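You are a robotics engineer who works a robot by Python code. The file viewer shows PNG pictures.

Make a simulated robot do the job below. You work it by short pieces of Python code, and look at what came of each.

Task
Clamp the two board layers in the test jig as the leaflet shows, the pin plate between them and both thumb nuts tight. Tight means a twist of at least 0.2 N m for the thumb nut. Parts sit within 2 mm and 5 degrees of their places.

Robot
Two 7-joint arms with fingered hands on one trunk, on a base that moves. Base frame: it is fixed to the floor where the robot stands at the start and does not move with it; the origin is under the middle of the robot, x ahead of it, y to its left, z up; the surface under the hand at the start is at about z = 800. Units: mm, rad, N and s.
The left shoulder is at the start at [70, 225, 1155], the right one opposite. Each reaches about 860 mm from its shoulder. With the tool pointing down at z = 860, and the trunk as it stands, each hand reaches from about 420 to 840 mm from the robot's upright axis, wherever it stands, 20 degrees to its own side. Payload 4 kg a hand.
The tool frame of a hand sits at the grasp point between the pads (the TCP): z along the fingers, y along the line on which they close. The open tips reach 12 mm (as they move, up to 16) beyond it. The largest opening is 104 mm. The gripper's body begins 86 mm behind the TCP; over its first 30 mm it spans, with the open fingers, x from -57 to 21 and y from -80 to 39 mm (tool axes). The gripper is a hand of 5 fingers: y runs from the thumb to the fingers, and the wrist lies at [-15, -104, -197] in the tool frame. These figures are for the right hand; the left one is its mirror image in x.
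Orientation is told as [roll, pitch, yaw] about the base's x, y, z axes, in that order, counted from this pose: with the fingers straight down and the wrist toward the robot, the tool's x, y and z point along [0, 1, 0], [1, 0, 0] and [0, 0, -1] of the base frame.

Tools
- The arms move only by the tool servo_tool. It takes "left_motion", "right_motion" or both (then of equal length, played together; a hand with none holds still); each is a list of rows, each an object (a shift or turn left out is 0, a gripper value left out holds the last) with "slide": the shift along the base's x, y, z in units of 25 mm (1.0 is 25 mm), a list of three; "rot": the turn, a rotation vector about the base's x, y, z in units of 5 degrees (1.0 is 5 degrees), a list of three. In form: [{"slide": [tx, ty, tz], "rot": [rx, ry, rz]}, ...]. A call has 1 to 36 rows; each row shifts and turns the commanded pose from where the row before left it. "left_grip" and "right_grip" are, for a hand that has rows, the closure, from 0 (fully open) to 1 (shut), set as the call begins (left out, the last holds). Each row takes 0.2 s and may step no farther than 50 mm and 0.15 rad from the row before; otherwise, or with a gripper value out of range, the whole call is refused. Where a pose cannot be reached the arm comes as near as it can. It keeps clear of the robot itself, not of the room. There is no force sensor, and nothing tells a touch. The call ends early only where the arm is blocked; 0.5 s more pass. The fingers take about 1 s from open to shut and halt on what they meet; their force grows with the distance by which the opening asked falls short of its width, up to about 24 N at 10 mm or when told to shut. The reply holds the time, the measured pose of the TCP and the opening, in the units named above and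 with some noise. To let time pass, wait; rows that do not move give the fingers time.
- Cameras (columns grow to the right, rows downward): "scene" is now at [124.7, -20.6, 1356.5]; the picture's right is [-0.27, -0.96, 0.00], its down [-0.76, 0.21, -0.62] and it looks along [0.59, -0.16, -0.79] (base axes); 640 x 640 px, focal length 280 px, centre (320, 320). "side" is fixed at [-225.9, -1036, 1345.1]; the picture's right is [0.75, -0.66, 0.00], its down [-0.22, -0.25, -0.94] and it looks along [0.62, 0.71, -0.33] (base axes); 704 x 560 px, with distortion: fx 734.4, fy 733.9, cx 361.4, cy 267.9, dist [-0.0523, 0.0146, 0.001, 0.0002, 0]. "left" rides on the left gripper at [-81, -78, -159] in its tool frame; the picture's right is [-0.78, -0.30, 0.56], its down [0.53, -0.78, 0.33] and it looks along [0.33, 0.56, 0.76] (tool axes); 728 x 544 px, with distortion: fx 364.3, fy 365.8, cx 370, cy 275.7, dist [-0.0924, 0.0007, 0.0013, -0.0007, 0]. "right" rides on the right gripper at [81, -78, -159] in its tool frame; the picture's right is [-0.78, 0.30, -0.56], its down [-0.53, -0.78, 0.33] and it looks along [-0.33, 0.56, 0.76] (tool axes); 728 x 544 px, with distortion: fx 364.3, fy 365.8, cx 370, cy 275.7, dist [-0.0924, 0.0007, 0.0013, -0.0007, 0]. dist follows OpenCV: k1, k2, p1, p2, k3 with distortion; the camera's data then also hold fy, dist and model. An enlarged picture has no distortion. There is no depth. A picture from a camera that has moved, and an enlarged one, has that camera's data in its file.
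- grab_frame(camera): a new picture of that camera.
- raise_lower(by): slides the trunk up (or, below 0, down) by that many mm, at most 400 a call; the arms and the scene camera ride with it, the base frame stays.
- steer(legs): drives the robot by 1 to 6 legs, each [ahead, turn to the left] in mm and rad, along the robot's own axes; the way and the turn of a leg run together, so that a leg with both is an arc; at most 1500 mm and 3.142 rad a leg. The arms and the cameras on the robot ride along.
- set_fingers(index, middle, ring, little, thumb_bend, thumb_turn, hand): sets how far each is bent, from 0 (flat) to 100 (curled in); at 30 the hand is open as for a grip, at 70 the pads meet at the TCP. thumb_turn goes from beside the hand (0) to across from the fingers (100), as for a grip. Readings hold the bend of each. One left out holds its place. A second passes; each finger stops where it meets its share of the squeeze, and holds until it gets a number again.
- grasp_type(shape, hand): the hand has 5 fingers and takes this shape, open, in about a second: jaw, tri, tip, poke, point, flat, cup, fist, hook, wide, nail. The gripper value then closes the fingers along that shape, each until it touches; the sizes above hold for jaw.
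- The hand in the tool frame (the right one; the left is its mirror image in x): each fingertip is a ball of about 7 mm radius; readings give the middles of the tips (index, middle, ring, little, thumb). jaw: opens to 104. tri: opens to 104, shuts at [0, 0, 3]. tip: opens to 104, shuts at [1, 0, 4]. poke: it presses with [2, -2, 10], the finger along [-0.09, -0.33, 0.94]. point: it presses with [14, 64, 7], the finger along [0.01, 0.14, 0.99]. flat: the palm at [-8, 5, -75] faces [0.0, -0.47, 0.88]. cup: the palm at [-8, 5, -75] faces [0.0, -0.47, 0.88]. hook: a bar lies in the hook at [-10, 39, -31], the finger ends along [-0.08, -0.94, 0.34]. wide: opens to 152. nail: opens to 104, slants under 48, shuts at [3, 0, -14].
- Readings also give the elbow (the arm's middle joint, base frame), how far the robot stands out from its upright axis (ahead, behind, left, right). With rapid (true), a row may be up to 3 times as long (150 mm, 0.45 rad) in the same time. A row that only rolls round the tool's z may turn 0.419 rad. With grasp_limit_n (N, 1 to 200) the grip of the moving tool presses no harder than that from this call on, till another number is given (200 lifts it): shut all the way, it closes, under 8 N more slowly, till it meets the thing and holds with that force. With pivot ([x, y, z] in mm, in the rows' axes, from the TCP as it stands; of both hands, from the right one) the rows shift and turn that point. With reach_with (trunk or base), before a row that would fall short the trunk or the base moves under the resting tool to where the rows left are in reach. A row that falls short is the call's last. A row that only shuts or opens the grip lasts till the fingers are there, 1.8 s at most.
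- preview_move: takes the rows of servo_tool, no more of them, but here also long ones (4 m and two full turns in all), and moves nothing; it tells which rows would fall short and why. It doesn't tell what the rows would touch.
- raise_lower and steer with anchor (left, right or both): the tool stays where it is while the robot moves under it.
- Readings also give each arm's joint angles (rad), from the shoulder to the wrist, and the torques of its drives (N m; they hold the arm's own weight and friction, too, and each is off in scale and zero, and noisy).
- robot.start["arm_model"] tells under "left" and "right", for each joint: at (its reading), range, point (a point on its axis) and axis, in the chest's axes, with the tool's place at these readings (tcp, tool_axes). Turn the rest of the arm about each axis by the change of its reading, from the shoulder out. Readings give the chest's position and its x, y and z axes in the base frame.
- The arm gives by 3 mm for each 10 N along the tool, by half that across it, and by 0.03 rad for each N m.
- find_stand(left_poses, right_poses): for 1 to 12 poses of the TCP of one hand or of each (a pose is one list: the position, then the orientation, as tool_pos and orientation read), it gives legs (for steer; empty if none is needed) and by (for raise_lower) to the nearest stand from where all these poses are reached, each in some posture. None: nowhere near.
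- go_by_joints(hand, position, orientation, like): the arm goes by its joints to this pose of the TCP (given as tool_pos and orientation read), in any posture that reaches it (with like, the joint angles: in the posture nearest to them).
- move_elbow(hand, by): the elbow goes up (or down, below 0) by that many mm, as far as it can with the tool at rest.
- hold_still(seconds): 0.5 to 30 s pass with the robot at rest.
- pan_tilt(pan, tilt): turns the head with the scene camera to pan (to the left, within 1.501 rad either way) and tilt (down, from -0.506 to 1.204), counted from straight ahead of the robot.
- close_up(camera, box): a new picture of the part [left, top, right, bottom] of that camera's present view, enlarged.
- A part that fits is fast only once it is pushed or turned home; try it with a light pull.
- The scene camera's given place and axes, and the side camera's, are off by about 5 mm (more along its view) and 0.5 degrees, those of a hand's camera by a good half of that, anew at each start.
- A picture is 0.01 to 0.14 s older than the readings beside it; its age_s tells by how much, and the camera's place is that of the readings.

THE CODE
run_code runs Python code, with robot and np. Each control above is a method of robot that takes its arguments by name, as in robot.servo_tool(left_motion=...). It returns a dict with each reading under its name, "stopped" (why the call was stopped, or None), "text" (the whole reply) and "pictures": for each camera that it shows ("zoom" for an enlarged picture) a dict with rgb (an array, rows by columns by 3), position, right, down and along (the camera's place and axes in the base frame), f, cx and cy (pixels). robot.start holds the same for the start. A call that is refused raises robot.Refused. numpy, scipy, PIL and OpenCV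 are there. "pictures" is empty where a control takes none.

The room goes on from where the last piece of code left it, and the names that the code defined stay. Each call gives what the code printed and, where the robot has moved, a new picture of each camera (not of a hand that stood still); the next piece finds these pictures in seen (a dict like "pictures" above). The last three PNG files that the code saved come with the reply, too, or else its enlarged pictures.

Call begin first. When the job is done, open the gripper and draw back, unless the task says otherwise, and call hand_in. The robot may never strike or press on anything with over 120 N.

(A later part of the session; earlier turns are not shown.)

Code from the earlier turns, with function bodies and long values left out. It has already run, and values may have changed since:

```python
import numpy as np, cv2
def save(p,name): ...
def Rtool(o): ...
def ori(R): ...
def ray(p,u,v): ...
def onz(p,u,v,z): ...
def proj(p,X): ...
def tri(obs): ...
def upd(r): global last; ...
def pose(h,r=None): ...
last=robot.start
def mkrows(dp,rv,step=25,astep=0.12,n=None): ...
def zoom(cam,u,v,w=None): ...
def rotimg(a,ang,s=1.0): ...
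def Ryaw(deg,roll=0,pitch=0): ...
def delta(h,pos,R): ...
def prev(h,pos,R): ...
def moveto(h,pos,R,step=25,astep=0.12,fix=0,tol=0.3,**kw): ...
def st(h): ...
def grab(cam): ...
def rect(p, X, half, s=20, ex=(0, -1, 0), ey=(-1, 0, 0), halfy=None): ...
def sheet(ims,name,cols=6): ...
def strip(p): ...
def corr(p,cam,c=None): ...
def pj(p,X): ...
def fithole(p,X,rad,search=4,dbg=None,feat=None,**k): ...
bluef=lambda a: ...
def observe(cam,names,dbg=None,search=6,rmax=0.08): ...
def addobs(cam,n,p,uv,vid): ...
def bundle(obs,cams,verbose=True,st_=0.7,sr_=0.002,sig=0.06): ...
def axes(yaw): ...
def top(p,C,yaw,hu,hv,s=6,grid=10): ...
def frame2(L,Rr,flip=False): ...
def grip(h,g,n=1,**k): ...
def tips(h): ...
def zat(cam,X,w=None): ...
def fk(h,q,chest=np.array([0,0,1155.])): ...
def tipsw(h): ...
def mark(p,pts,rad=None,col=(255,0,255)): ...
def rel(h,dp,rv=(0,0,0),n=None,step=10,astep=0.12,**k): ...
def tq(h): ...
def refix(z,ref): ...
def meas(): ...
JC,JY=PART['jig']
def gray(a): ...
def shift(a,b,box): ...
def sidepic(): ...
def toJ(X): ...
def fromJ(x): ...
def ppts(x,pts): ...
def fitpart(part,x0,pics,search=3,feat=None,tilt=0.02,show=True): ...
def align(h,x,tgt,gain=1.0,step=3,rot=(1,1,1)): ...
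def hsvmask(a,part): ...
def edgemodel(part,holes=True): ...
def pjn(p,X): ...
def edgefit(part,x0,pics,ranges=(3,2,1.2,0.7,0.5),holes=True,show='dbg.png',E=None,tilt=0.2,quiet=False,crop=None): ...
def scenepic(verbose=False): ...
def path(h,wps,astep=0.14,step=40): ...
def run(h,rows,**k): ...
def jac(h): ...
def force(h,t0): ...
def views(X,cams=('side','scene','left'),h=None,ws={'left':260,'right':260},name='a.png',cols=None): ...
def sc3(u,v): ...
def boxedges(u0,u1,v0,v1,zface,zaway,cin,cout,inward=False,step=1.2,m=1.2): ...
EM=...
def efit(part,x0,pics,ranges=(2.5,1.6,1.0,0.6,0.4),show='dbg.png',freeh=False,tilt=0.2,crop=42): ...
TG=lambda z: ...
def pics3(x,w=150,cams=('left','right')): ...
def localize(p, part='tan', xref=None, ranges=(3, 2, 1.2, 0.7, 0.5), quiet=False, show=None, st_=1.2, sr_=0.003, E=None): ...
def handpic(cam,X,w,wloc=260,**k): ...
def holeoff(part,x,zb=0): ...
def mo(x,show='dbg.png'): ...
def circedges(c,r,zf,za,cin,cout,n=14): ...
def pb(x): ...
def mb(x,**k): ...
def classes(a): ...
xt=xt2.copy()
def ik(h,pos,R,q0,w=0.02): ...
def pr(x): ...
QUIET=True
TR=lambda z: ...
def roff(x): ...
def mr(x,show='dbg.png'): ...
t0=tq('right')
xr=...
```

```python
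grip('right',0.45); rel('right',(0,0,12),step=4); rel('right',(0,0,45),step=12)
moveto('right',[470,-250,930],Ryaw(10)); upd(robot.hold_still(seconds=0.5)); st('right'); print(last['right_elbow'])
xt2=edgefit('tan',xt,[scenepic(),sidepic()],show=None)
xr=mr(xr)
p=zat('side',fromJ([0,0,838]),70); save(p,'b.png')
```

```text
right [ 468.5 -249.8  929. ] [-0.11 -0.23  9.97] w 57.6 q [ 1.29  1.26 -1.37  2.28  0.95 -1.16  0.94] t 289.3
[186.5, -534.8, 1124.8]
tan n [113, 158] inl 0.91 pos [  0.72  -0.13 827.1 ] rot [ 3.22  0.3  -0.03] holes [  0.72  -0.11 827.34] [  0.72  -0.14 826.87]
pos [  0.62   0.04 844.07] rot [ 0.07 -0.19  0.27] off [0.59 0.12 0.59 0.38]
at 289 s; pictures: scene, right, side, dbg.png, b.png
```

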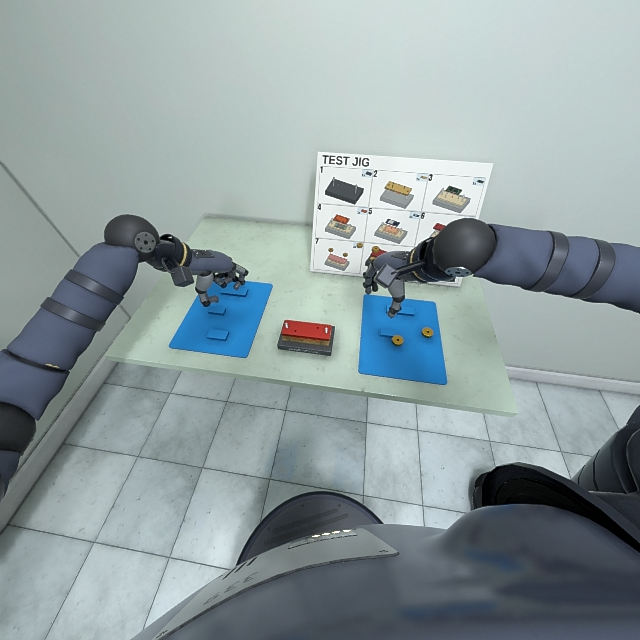

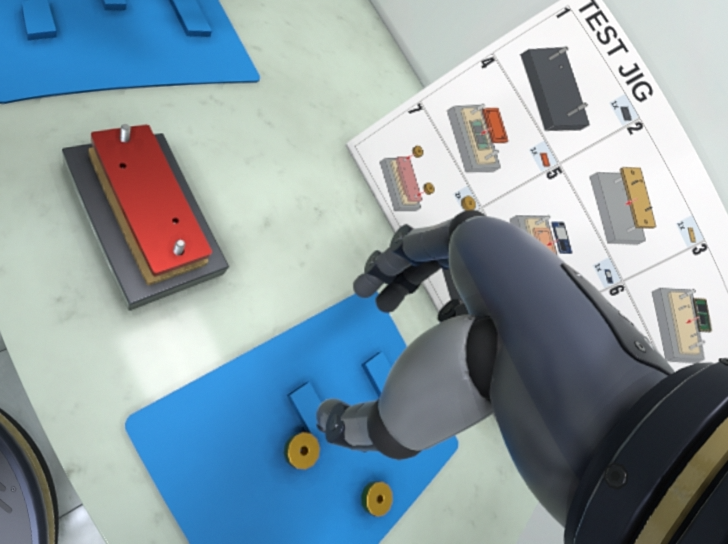

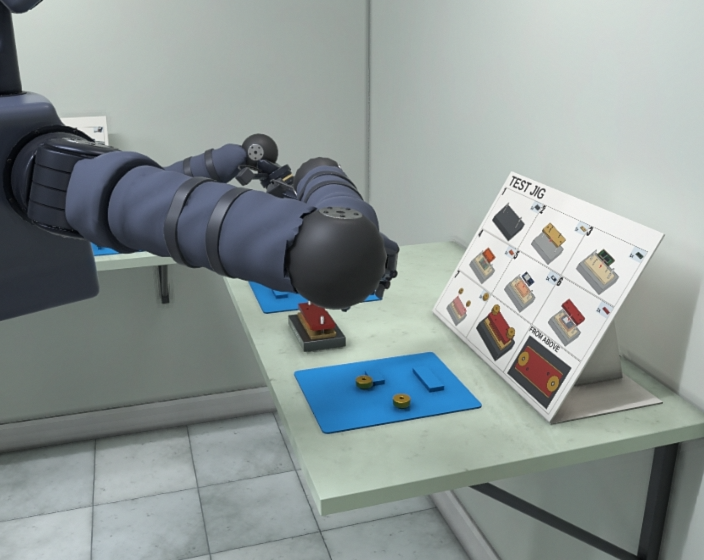

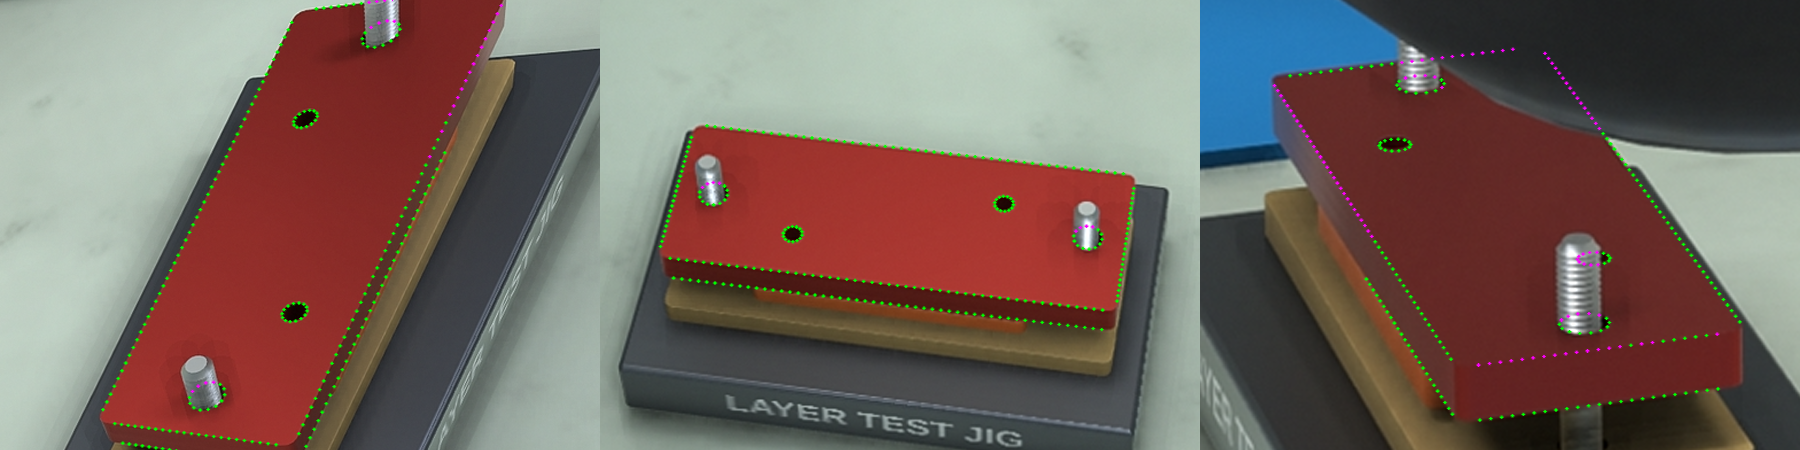

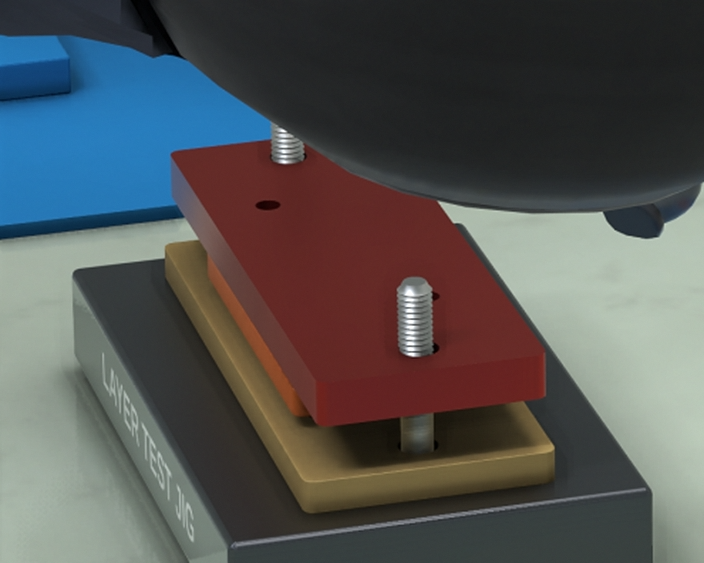

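```python
xrs=xr.copy(); xrs[3:5]=0
N1c=np.array([431.85,-297.27,817.7]);N2c=np.array([434.8,-376.05,817.7])
ims=[]
for Nc in (N1c,N2c):
    ims.append(top(zat('right',Nc),Nc,0,18,18,s=14,grid=3)); 
    p=zat('side',Nc-[0,0,5],40); 
    r_=p['right']; im,_=rect(p,Nc,18,14,r_,(0,0,-1)); ims.append(im)
sheet(ims,'a.png',4)
for uu in (45,-45):
    c0=fromJ([uu,0,858])
    print(uu,robot.preview_move(right_motion=path('right',[(c0+[0,0,40],10),(c0,10)]+[(c0,y) for y in range(30,171,20)],step=None))['text'].split('\n')[0])
    print(uu,robot.preview_move(right_motion=path('right',[(c0+[0,0,40],10),(c0,10)]+[(c0,y) for y in range(-10,-131,-20)],step=None))['text'].split('\n')[0])
```

```text
45 every row is in reach
45 right hand would fall short: row 8, 9 (row 8: joint 6, 7 at its end (1 is at the shoulder); short by 1.0 mm and 0.227 rad; another posture of the arm reaches the last pose; with reach_with the robot looks for a place from which the rows are in reach)
-45 every row is in reach
-45 right hand would fall short: row 9 (row 9: joint 3, 7 at its end (1 is at the shoulder); short by 2.0 mm and 0.105 rad; another posture of the arm reaches the last pose; with reach_with the robot looks for a place from which the rows are in reach)
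at 289 s; pictures: scene, side
```

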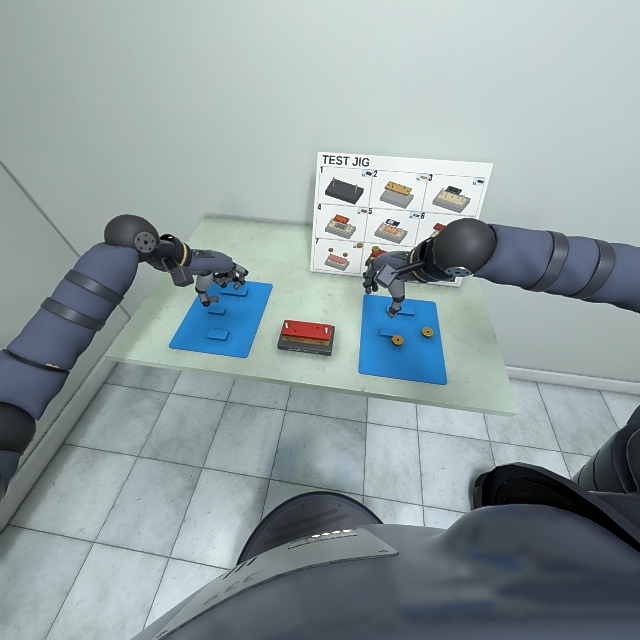

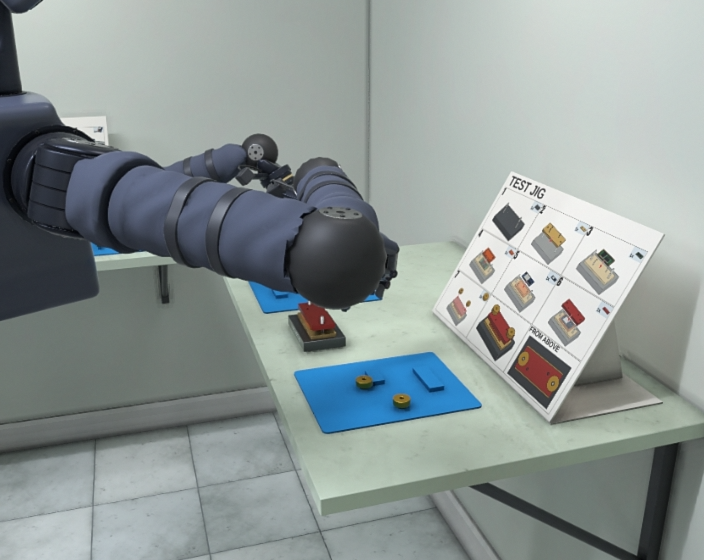

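```python
sheet(ims,'a.png',2)
```

```text
at 289 s; pictures: a.png
```

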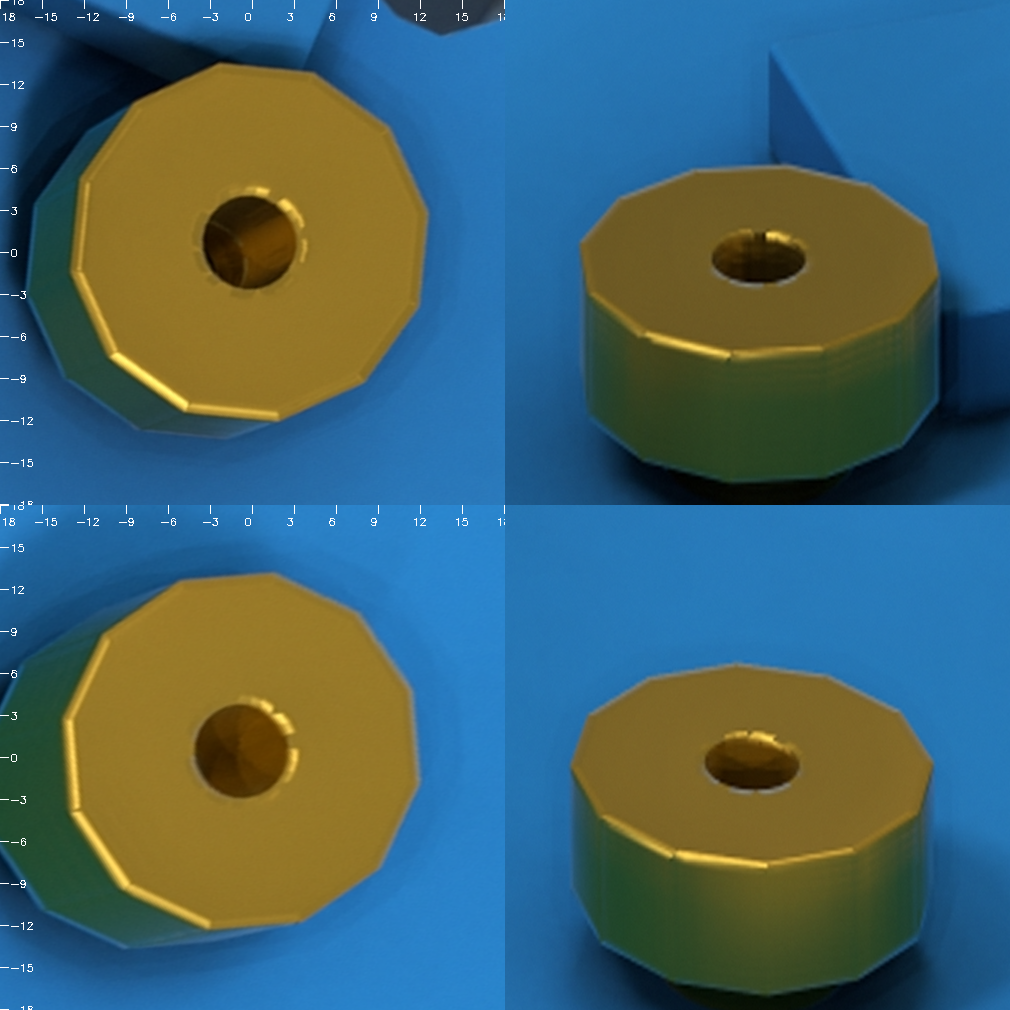

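```python
moveto('left',[640,150,905],Ryaw(-60)); st('left')
grip('right',0.64); tips('right')
NY=113.9
Rn=Ryaw(NY); g0=N1c*[1,1,0]-Rn@[0,-1.5,0]
run('right',path('right',[(g0+[0,0,880],NY)],step=20,astep=0.12)); st('right'); print(last['right_elbow'])
moveto('right',g0+[0,0,836],Rn,step=10); st('right'); tips('right')
ps=views(N1c,cams=('side','scene','right'),h='right')
```

```text
left [640.1 148.1 902.6] [  0.     0.   -59.82] w 40.1 q [ 1.02  0.5  -0.76  1.3   1.27 -1.33 -0.54] t 290.5
   w 36.2 tips [[9.7, 25.6, 3.3], [-8.8, 26.0, 4.2], [-26.1, -7.2, -54.7], [-35.9, -7.2, -61.9], [0.3, -26.1, 3.5]] bend [56.0, 56.0, 95.0, 96.0, 56.0, 100.0]
right [ 432.7 -295.7  881. ] [  0.17  -0.29 114.19] w 36.8 q [ 1.26  1.17 -1.4   1.69  2.09 -1.44 -1.55] t 295.4
[211.6, -520.1, 1108.9]
right [ 430.  -295.9  834.3] [  0.11   0.46 113.67] w 36.8 q [ 1.18  1.15 -1.42  1.67  2.04 -1.36 -1.6 ] t 296.8
   w 36.8 tips [[9.7, 25.6, 3.3], [-8.8, 26.0, 4.2], [-26.1, -7.2, -54.7], [-35.9, -7.2, -61.9], [0.2, -26.9, 2.1]] bend [56.0, 55.0, 95.0, 96.0, 56.0, 100.0]
at 297 s; pictures: scene, right, left, side, a.png
```

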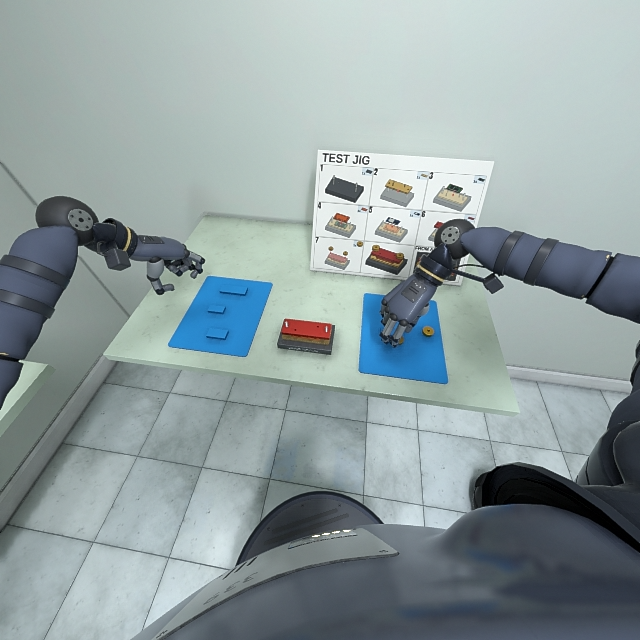

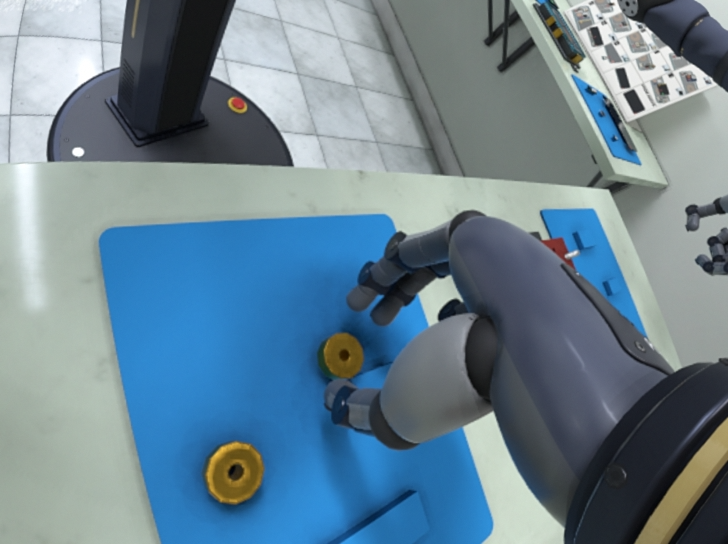

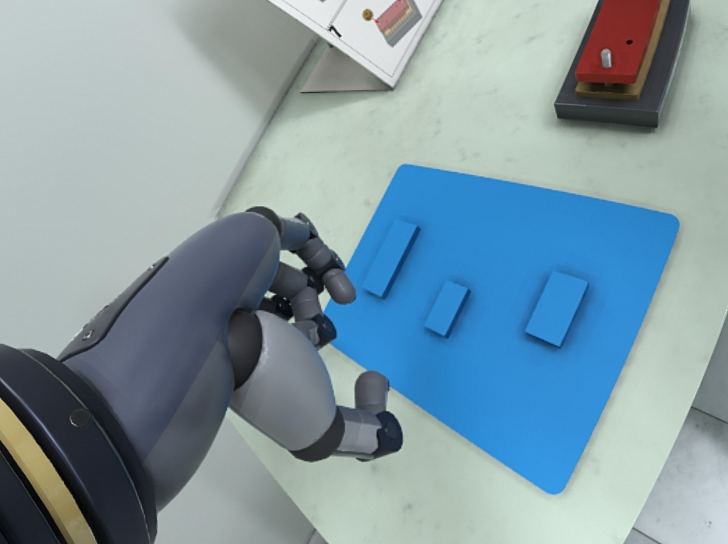

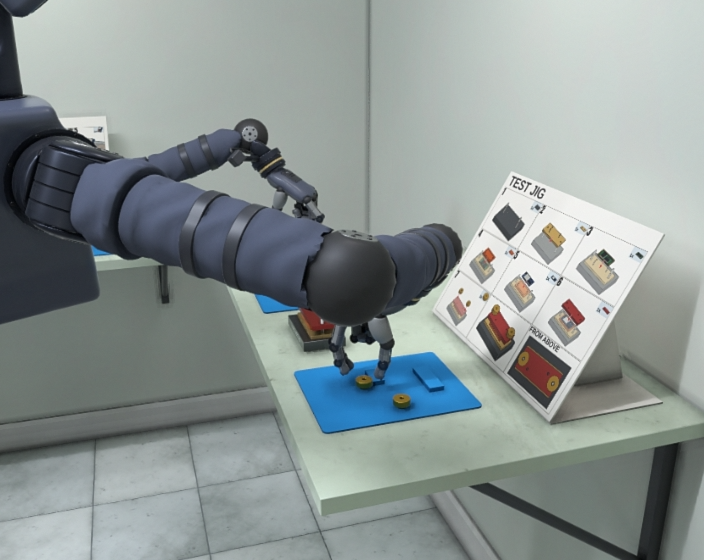

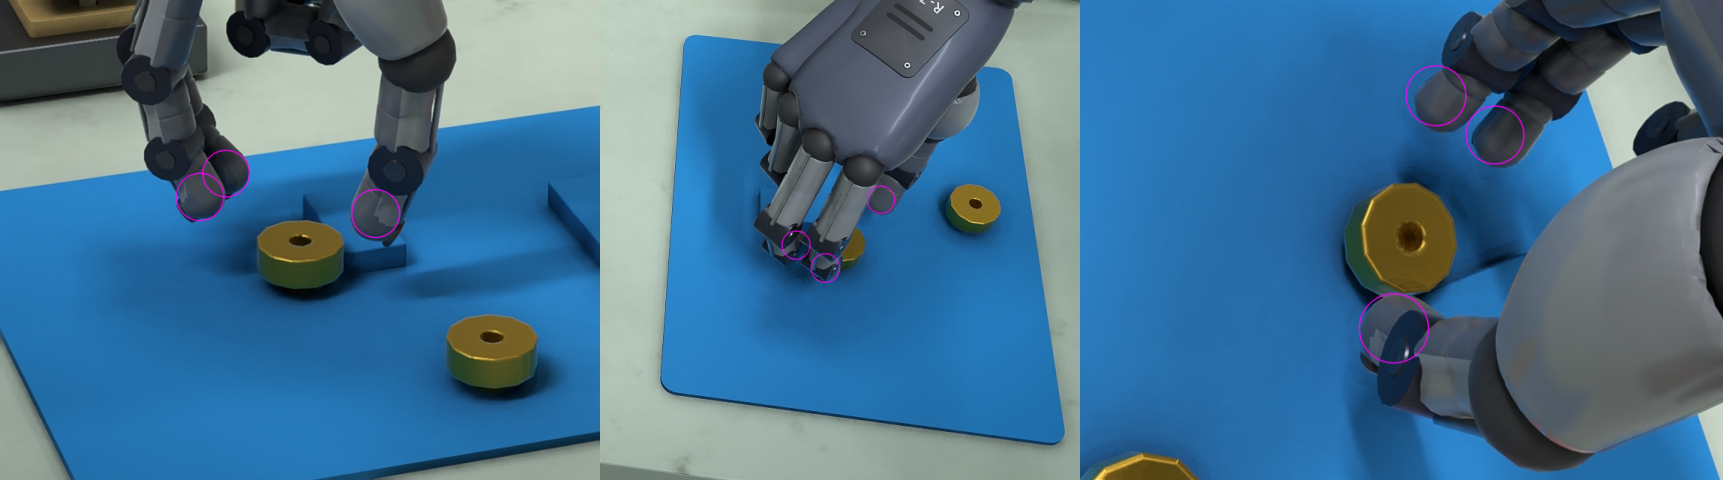

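```python
p,R=pose('right'); t0=tq('right'); print(last['chest position'])
rel('right',g0+[0,0,817.8]-p,step=4); st('right'); print(force('right',t0))
p1=zat('side',N1c,70)
grip('right',1.0,grasp_limit_n=10); upd(robot.hold_still(seconds=0.7)); st('right'); tips('right')
p2=zat('side',N1c,70)
rel('right',(0,0,16),step=4); tips('right')
p3=zat('side',N1c+[0,0,10],70); p4=zat('right',pose('right')[0],160)
sheet([p1['rgb'],p2['rgb'],p3['rgb'],cv2.resize(p4['rgb'],p1['rgb'].shape[1::-1])],'a.png',2)
```

```text
[0.1, -0.1, 1151.1]
right [ 432.3 -295.9  819.1] [  0.17   0.29 113.67] w 36.8 q [ 1.15  1.13 -1.44  1.64  2.04 -1.33 -1.63] t 298.0
[ 0.18 -0.45  0.34]
right [ 432.5 -295.9  819. ] [  0.11   0.4  113.67] w 17.2 q [ 1.15  1.13 -1.44  1.63  2.03 -1.33 -1.63] t 300.4
   w 17.2 tips [[9.2, 14.9, 3.8], [-9.1, 16.2, 4.7], [-24.8, -6.0, -64.1], [-37.1, -6.0, -69.9], [0.4, -17.2, 2.7]] bend [64.0, 63.0, 100.0, 100.0, 63.0, 100.0]
   w 17.2 tips [[9.2, 14.9, 3.8], [-9.1, 16.2, 4.7], [-25.4, -5.1, -65.1], [-37.1, -6.0, -69.9], [0.4, -17.2, 2.7]] bend [64.0, 63.0, 100.0, 100.0, 63.0, 100.0]
at 302 s; pictures: scene, right, side, a.png
```

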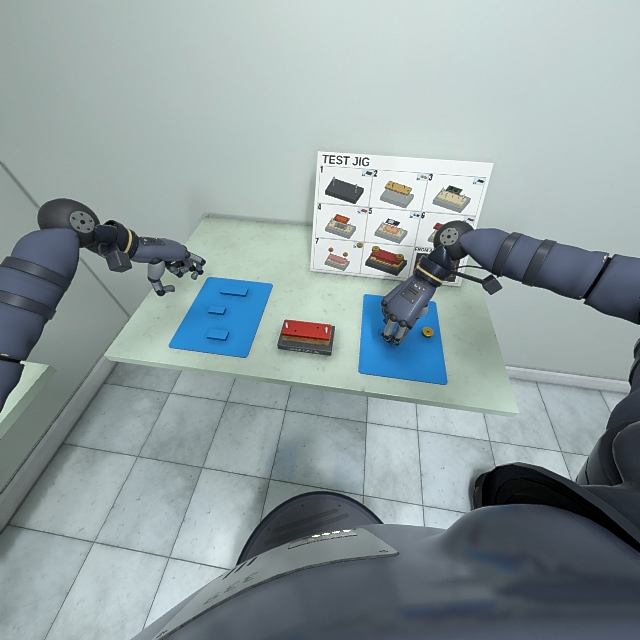

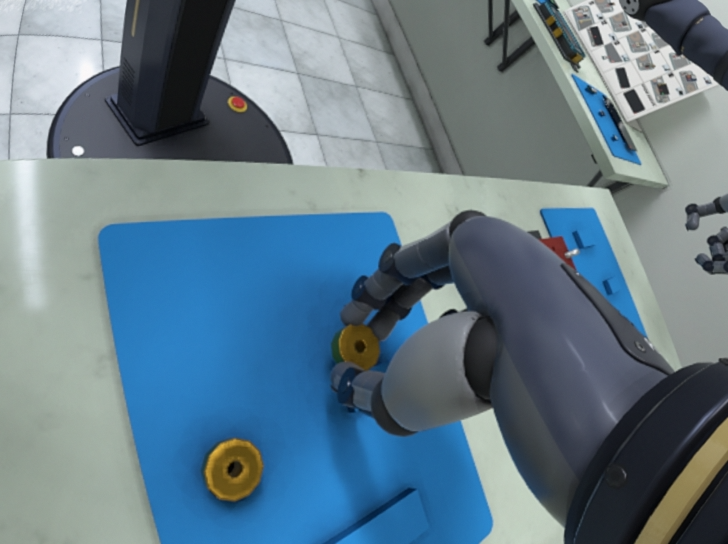

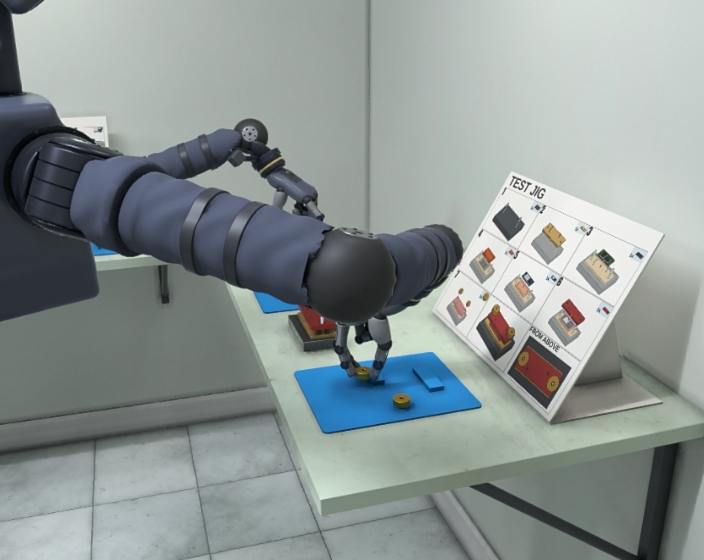

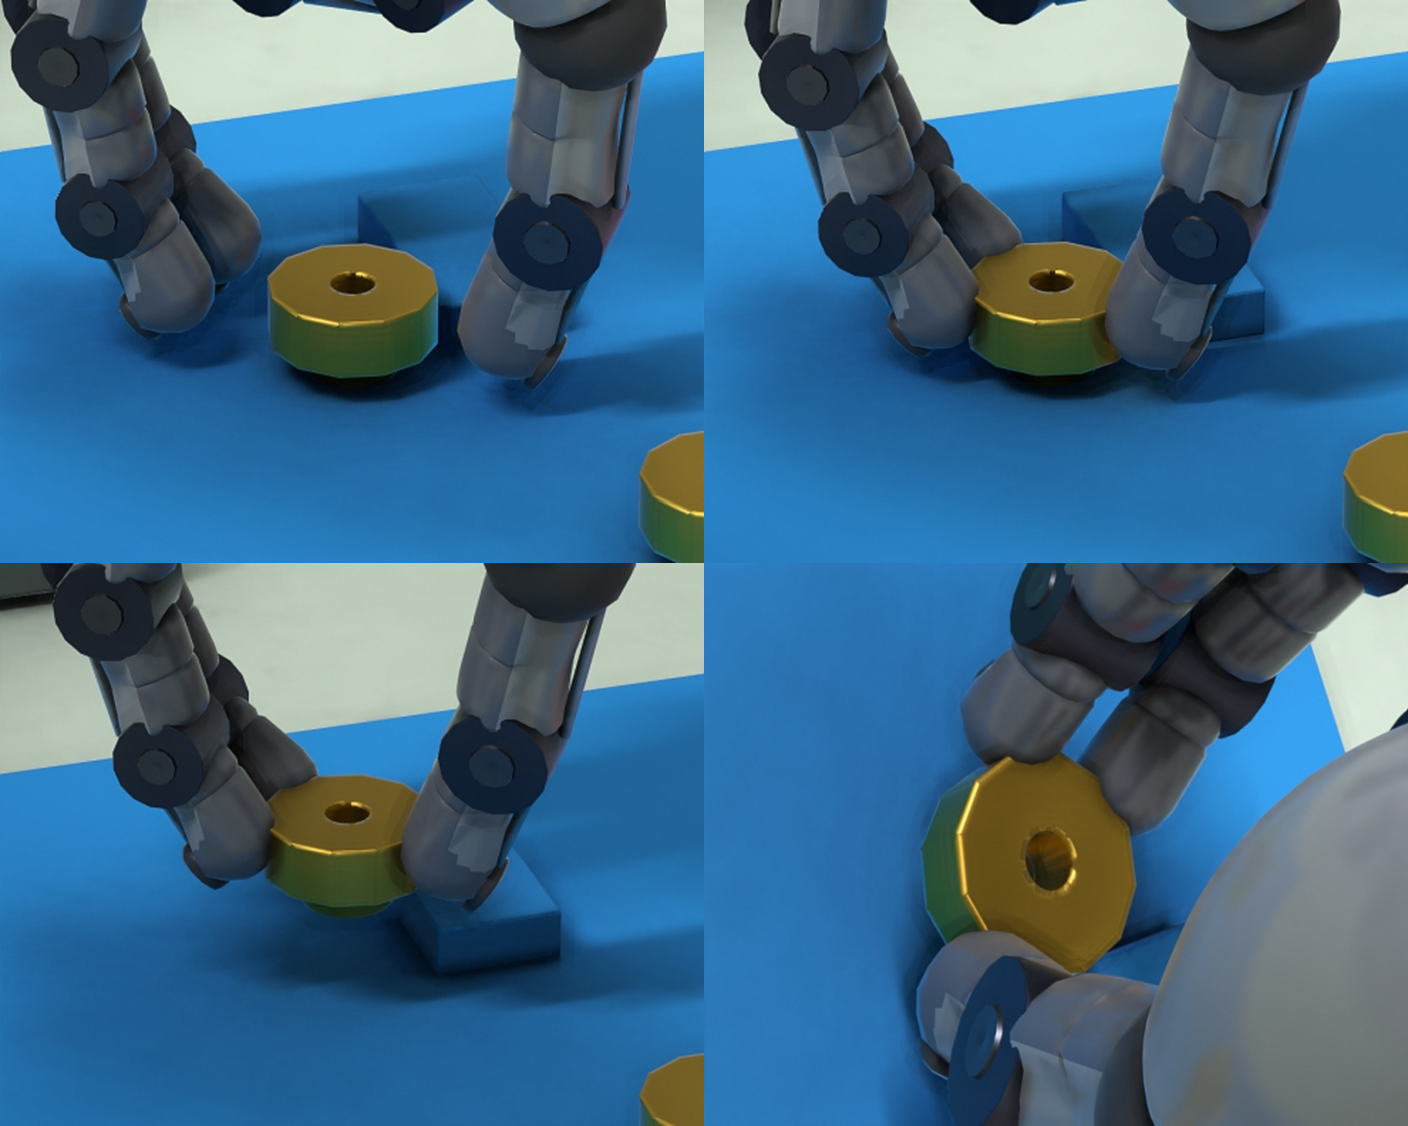

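```python
def polyedges(ap,n,zf,za,cin,cout,k=4):
    E=[];L=ap*np.tan(np.pi/n)
    for i in range(n):
        a=2*np.pi*i/n;nn=(np.cos(a),np.sin(a));t=(-np.sin(a),np.cos(a))
        for s in np.linspace(-.7,.7,k): E.append(dict(p=(ap*nn[0]+s*L*t[0],ap*nn[1]+s*L*t[1]),t=t,n=nn,w=nn,zf=zf,za=za,cin=cin,cout=cout))
    return E
_classes2=classes
def classes(a):
    c=_classes2(a)
    h=cv2.cvtColor(cv2.GaussianBlur(a,(0,0),0.8),cv2.COLOR_RGB2HSV).astype(int);H,S_,V=h[...,0],h[...,1],h[...,2]
    c['ntop']=(H>=16)&(H<=32)&(S_>110)&(V>50); c['brass']=(H>=7)&(H<=80)&(S_>70)&(V>25); c['notbrass']=~c['brass']; return c
EM['nut']=(polyedges(12.4,12,1,1,'ntop','any')+circedges((0,0),3.35,1,1,'ntop','any',n=16)+polyedges(12.5,12,2,1,'brass','notbrass'),[0,-0.2,-8.8])
def redpic(cam,X,w,wloc=280):
    g=corr(grab(cam),cam)
    p=corr(zoom(cam,*proj(g,fromJ([0,0,842])),None if cam=='scene' else wloc),cam)
    q=localize(p,part='red',xref=xrs,quiet=QUIET)
    if cam=='scene': return q
    z=zoom(cam,*proj(refix(g,q),X),w)
    return refix(z,q)
SR=np.array([44.9,-0.08]);SL=np.array([-45.07,-0.26])
rel('right',(0,0,65),step=15)
p,R=pose('right'); NY=100
run('right',path('right',[(fromJ([SR[0],SR[1],900]),NY)],step=18)); st('right'); print(last['right_elbow'])
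upd(robot.move_elbow(hand='right',by=60)); st('right'); print(last['right_elbow'],last['chest position'])
rel('right',(0,0,-16),step=4); upd(robot.hold_still(seconds=0.5)); st('right')
ps=views(fromJ([45,0,870]),cams=('side','scene','right'),ws={'side':80,'right':200})
save(zat('left',fromJ([45,0,870])),'b.png')
```

```text
right [ 480.8 -139.3  898.1] [ -0.29  -0.29 100.15] w 17.2 q [ 1.32  0.86 -1.42  1.73  1.94 -1.17 -1.01] t 305.7
[290.4, -461.5, 1102.9]
right [ 480.8 -139.4  897.6] [ -0.23  -0.29 100.15] w 17.2 q [ 1.58  0.85 -1.78  1.72  2.13 -1.   -1.1 ] t 306.9
[300.6, -460.2, 1159.4] [0.7, 1.0, 1158.4]
right [ 479.6 -139.1  884. ] [ -0.29  -0.29 100.15] w 18.3 q [ 1.55  0.85 -1.78  1.71  2.12 -0.98 -1.12] t 308.5
at 309 s; pictures: scene, right, side, a.png, b.png
```

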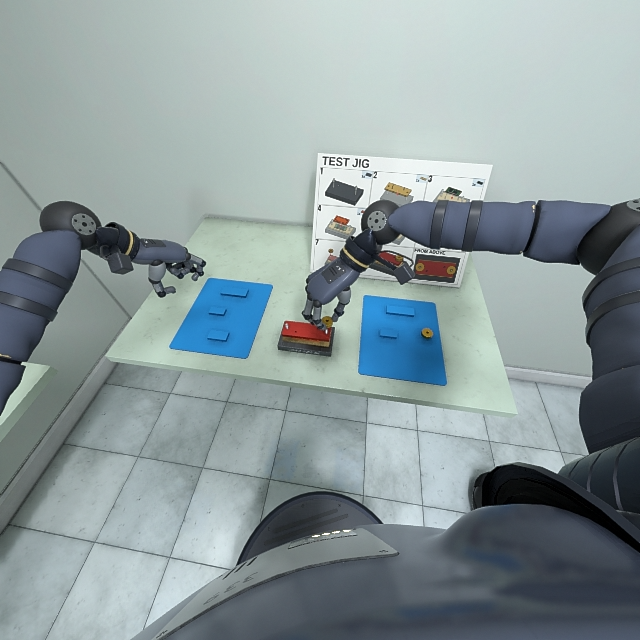

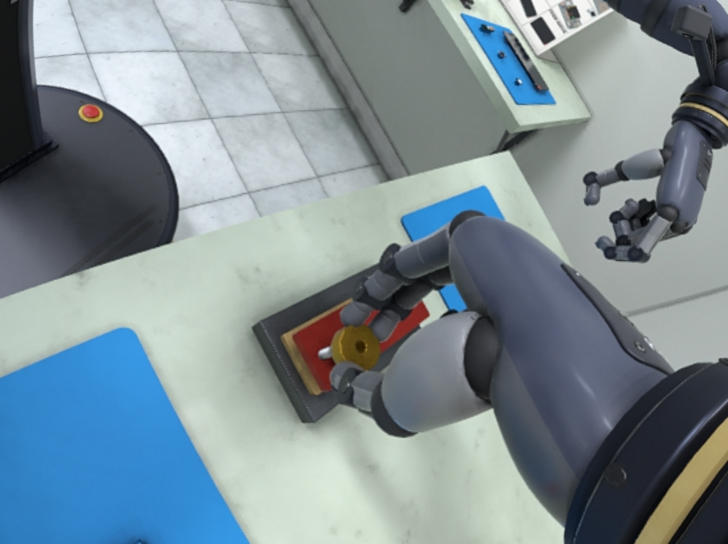

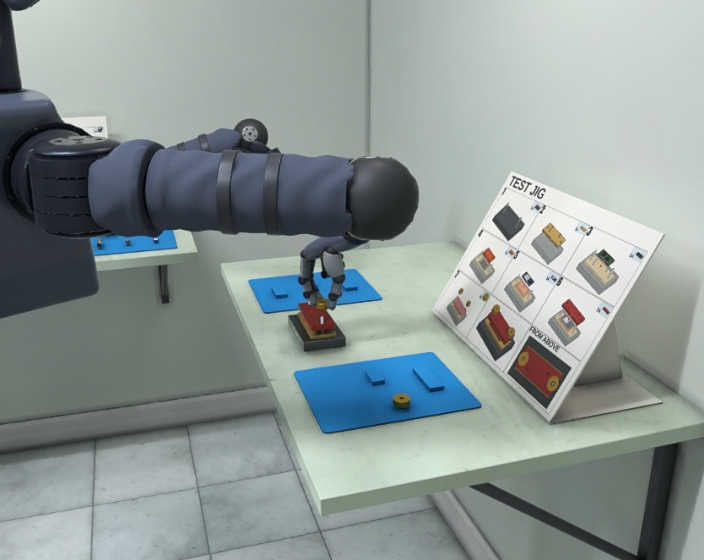

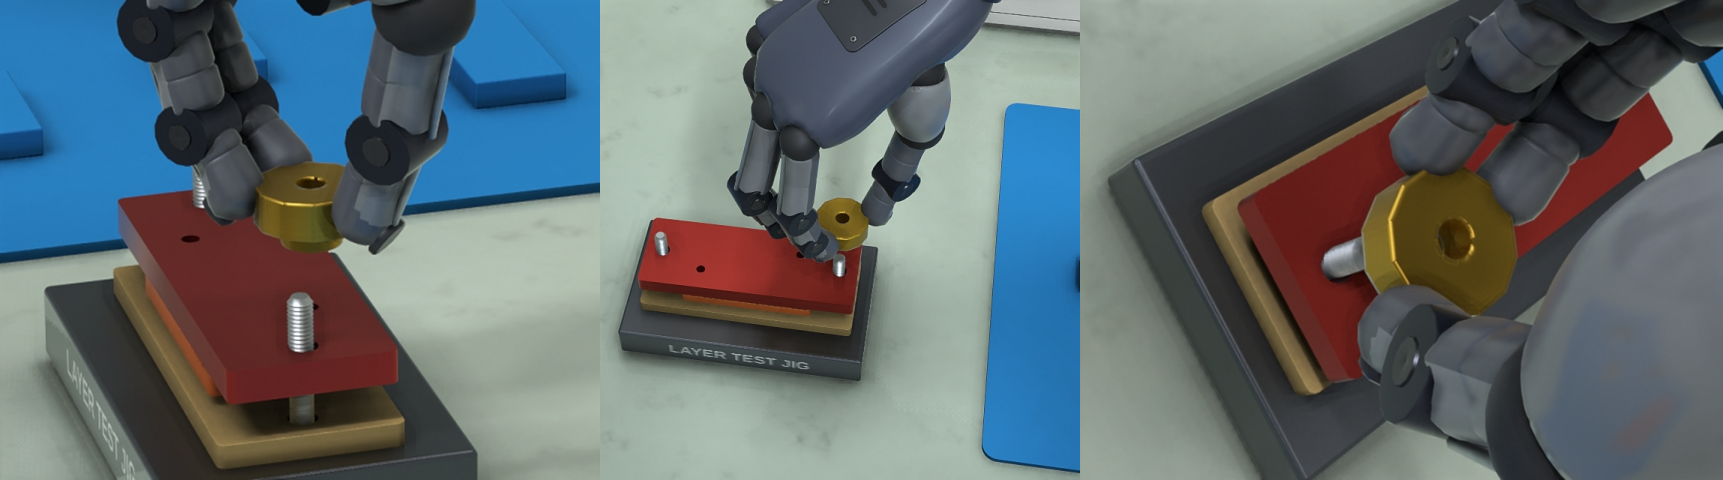

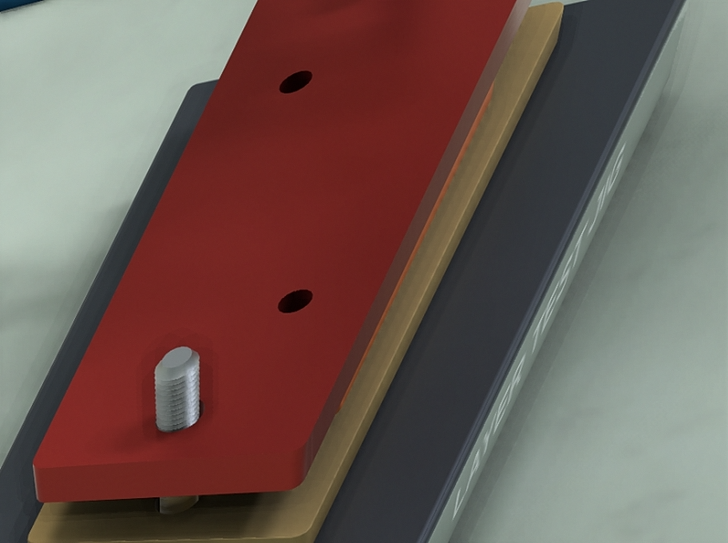

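```python
X,e=tri([(ps['side'],311*563/480,183*563/480),(ps['scene'],243*640/480,218*640/480),(ps['right'],376*544/480,241*544/480)]); print(toJ(X),e)
def pn_(x,cams=('side','scene','right')):
    out=[]
    for c in cams:
        out.append(zat('side',fromJ(x[:3]-[0,0,10]),70) if c=='side' else redpic(c,fromJ(x[:3]),121))
    return out
QUIET=False
xn=np.r_[toJ(X),0,0,np.radians((NY-JY)%30)]
pp=pn_(xn)
xn=efit('nut',xn,pp,ranges=(2,1.4,1,.6,.4),crop=22,freeh=True)
```

```text
[ 45.42   3.21 883.66] [0.65, 0.35, 0.83]
  loc n 223 inl 0.94 [-0.36  0.46  0.64] [0.02 0.04 0.09]
  loc n 111 inl 1.00 [-0.81 -0.37  0.43] [0.01 0.02 0.05]
nut n [63, 77, 80] inl 0.87 pos [ 45.46   2.8  883.4 ] rot [-0.83 -0.14  2.69] holes [ 0.   0.1 -9.1]
at 309 s; pictures: dbg.png
```

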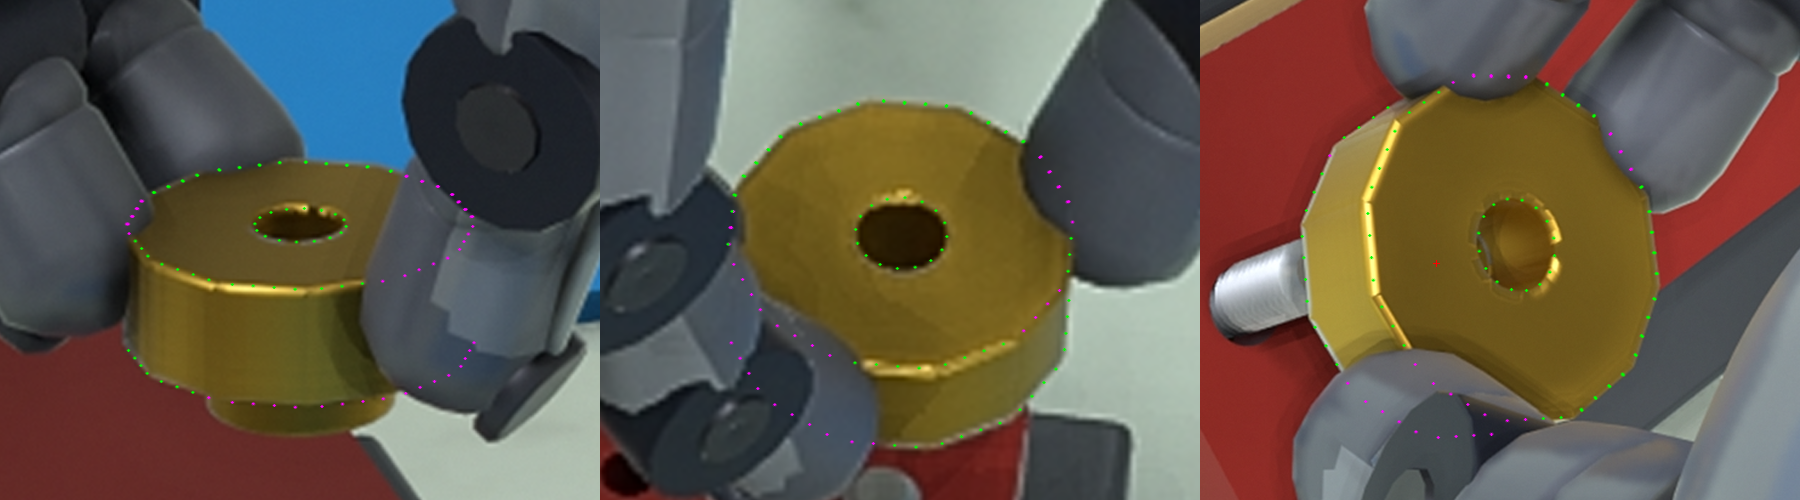

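```python
QUIET=True
EM['nut'][1][1:]=[0.0,-9.0]
def mn(x,show='dbg.png',cams=('side','scene','right'),ranges=(2,1.4,1,.6,.4)):
    return efit('nut',x,pn_(x,cams),ranges=ranges,crop=22,show=show)
def nb(x,S): return toJ(ppts(x,[(0,0,-14.7)])[0])[:2]-S
def TN(S,z,x): return np.r_[S,z,0,0,x[5]]
SS=SR
xn=align('right',xn,TN(SS,875,xn),gain=0.9,step=3); xn=mn(xn); print('   off',nb(xn,SS))
xn=align('right',xn,TN(SS,872.5,xn),gain=0.6,step=2,rot=(.5,.5,0)); xn=mn(xn); print('   off',nb(xn,SS))
t0=tq('right')
for k in range(8):
    off=np.linalg.norm(nb(xn,SS))
    dz=1.2 if off<0.6 else 0.1
    xn=align('right',xn,TN(SS,xn[2]-dz,xn),gain=0.5,step=1,rot=(0,0,0)); xn=mn(xn); f=force('right',t0); print('   off',nb(xn,SS),'F',f,pose('right')[0])
    if f[2]>2 or xn[2]<868.5 or np.abs(np.degrees(xn[3:5])).max()>4: break
save(zat('side',fromJ([45,0,860]),60),'b.png')
```

```text
nut n [63, 76, 81] inl 0.85 pos [ 44.08  -0.82 875.11] rot [-0.1  -0.05  2.89] holes 
   off [-0.8  -0.77]
nut n [63, 77, 80] inl 0.86 pos [ 45.    -0.35 872.81] rot [ 0.82 -0.72  2.92] holes 
   off [ 0.28 -0.06]
nut n [63, 77, 81] inl 0.89 pos [ 44.83  -0.22 871.48] rot [ 1.21 -0.9   2.83] holes 
   off [0.15 0.17] F [ 0.13 -0.14  0.11] [ 477.7 -138.9  872.6]
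nut n [65, 79, 80] inl 0.87 pos [ 45.04  -0.29 870.39] rot [ 0.89 -1.17  4.33] holes 
   off [0.43 0.03] F [0.03 0.24 0.36] [ 478.5 -139.2  871. ]
nut n [62, 79, 79] inl 0.86 pos [ 44.9   -0.11 869.13] rot [ 0.64 -1.27  4.74] holes 
   off [0.32 0.15] F [-0.07  0.    0.03] [ 477.6 -138.1  870.4]
nut n [62, 79, 78] inl 0.89 pos [ 44.14  -0.11 868.64] rot [ 0.12 -0.55  5.23] holes 
   off [-0.62  0.01] F [-0.17 -0.12  0.06] [ 477.7 -138.1  869. ]
nut n [62, 78, 81] inl 0.89 pos [ 44.95   0.13 868.55] rot [ 0.71 -1.44  4.77] holes 
   off [0.41 0.41] F [-0.07  0.44 -0.28] [ 478.3 -137.3  870.2]
nut n [64, 81, 81] inl 0.87 pos [ 45.39   0.23 866.97] rot [-0.54 -0.28  2.2 ] holes 
   off [0.57 0.17] F [-0.2   0.51 -0.53] [ 478.5 -138.4  867.8]
at 317 s; pictures: scene, right, side, dbg.png, b.png
```

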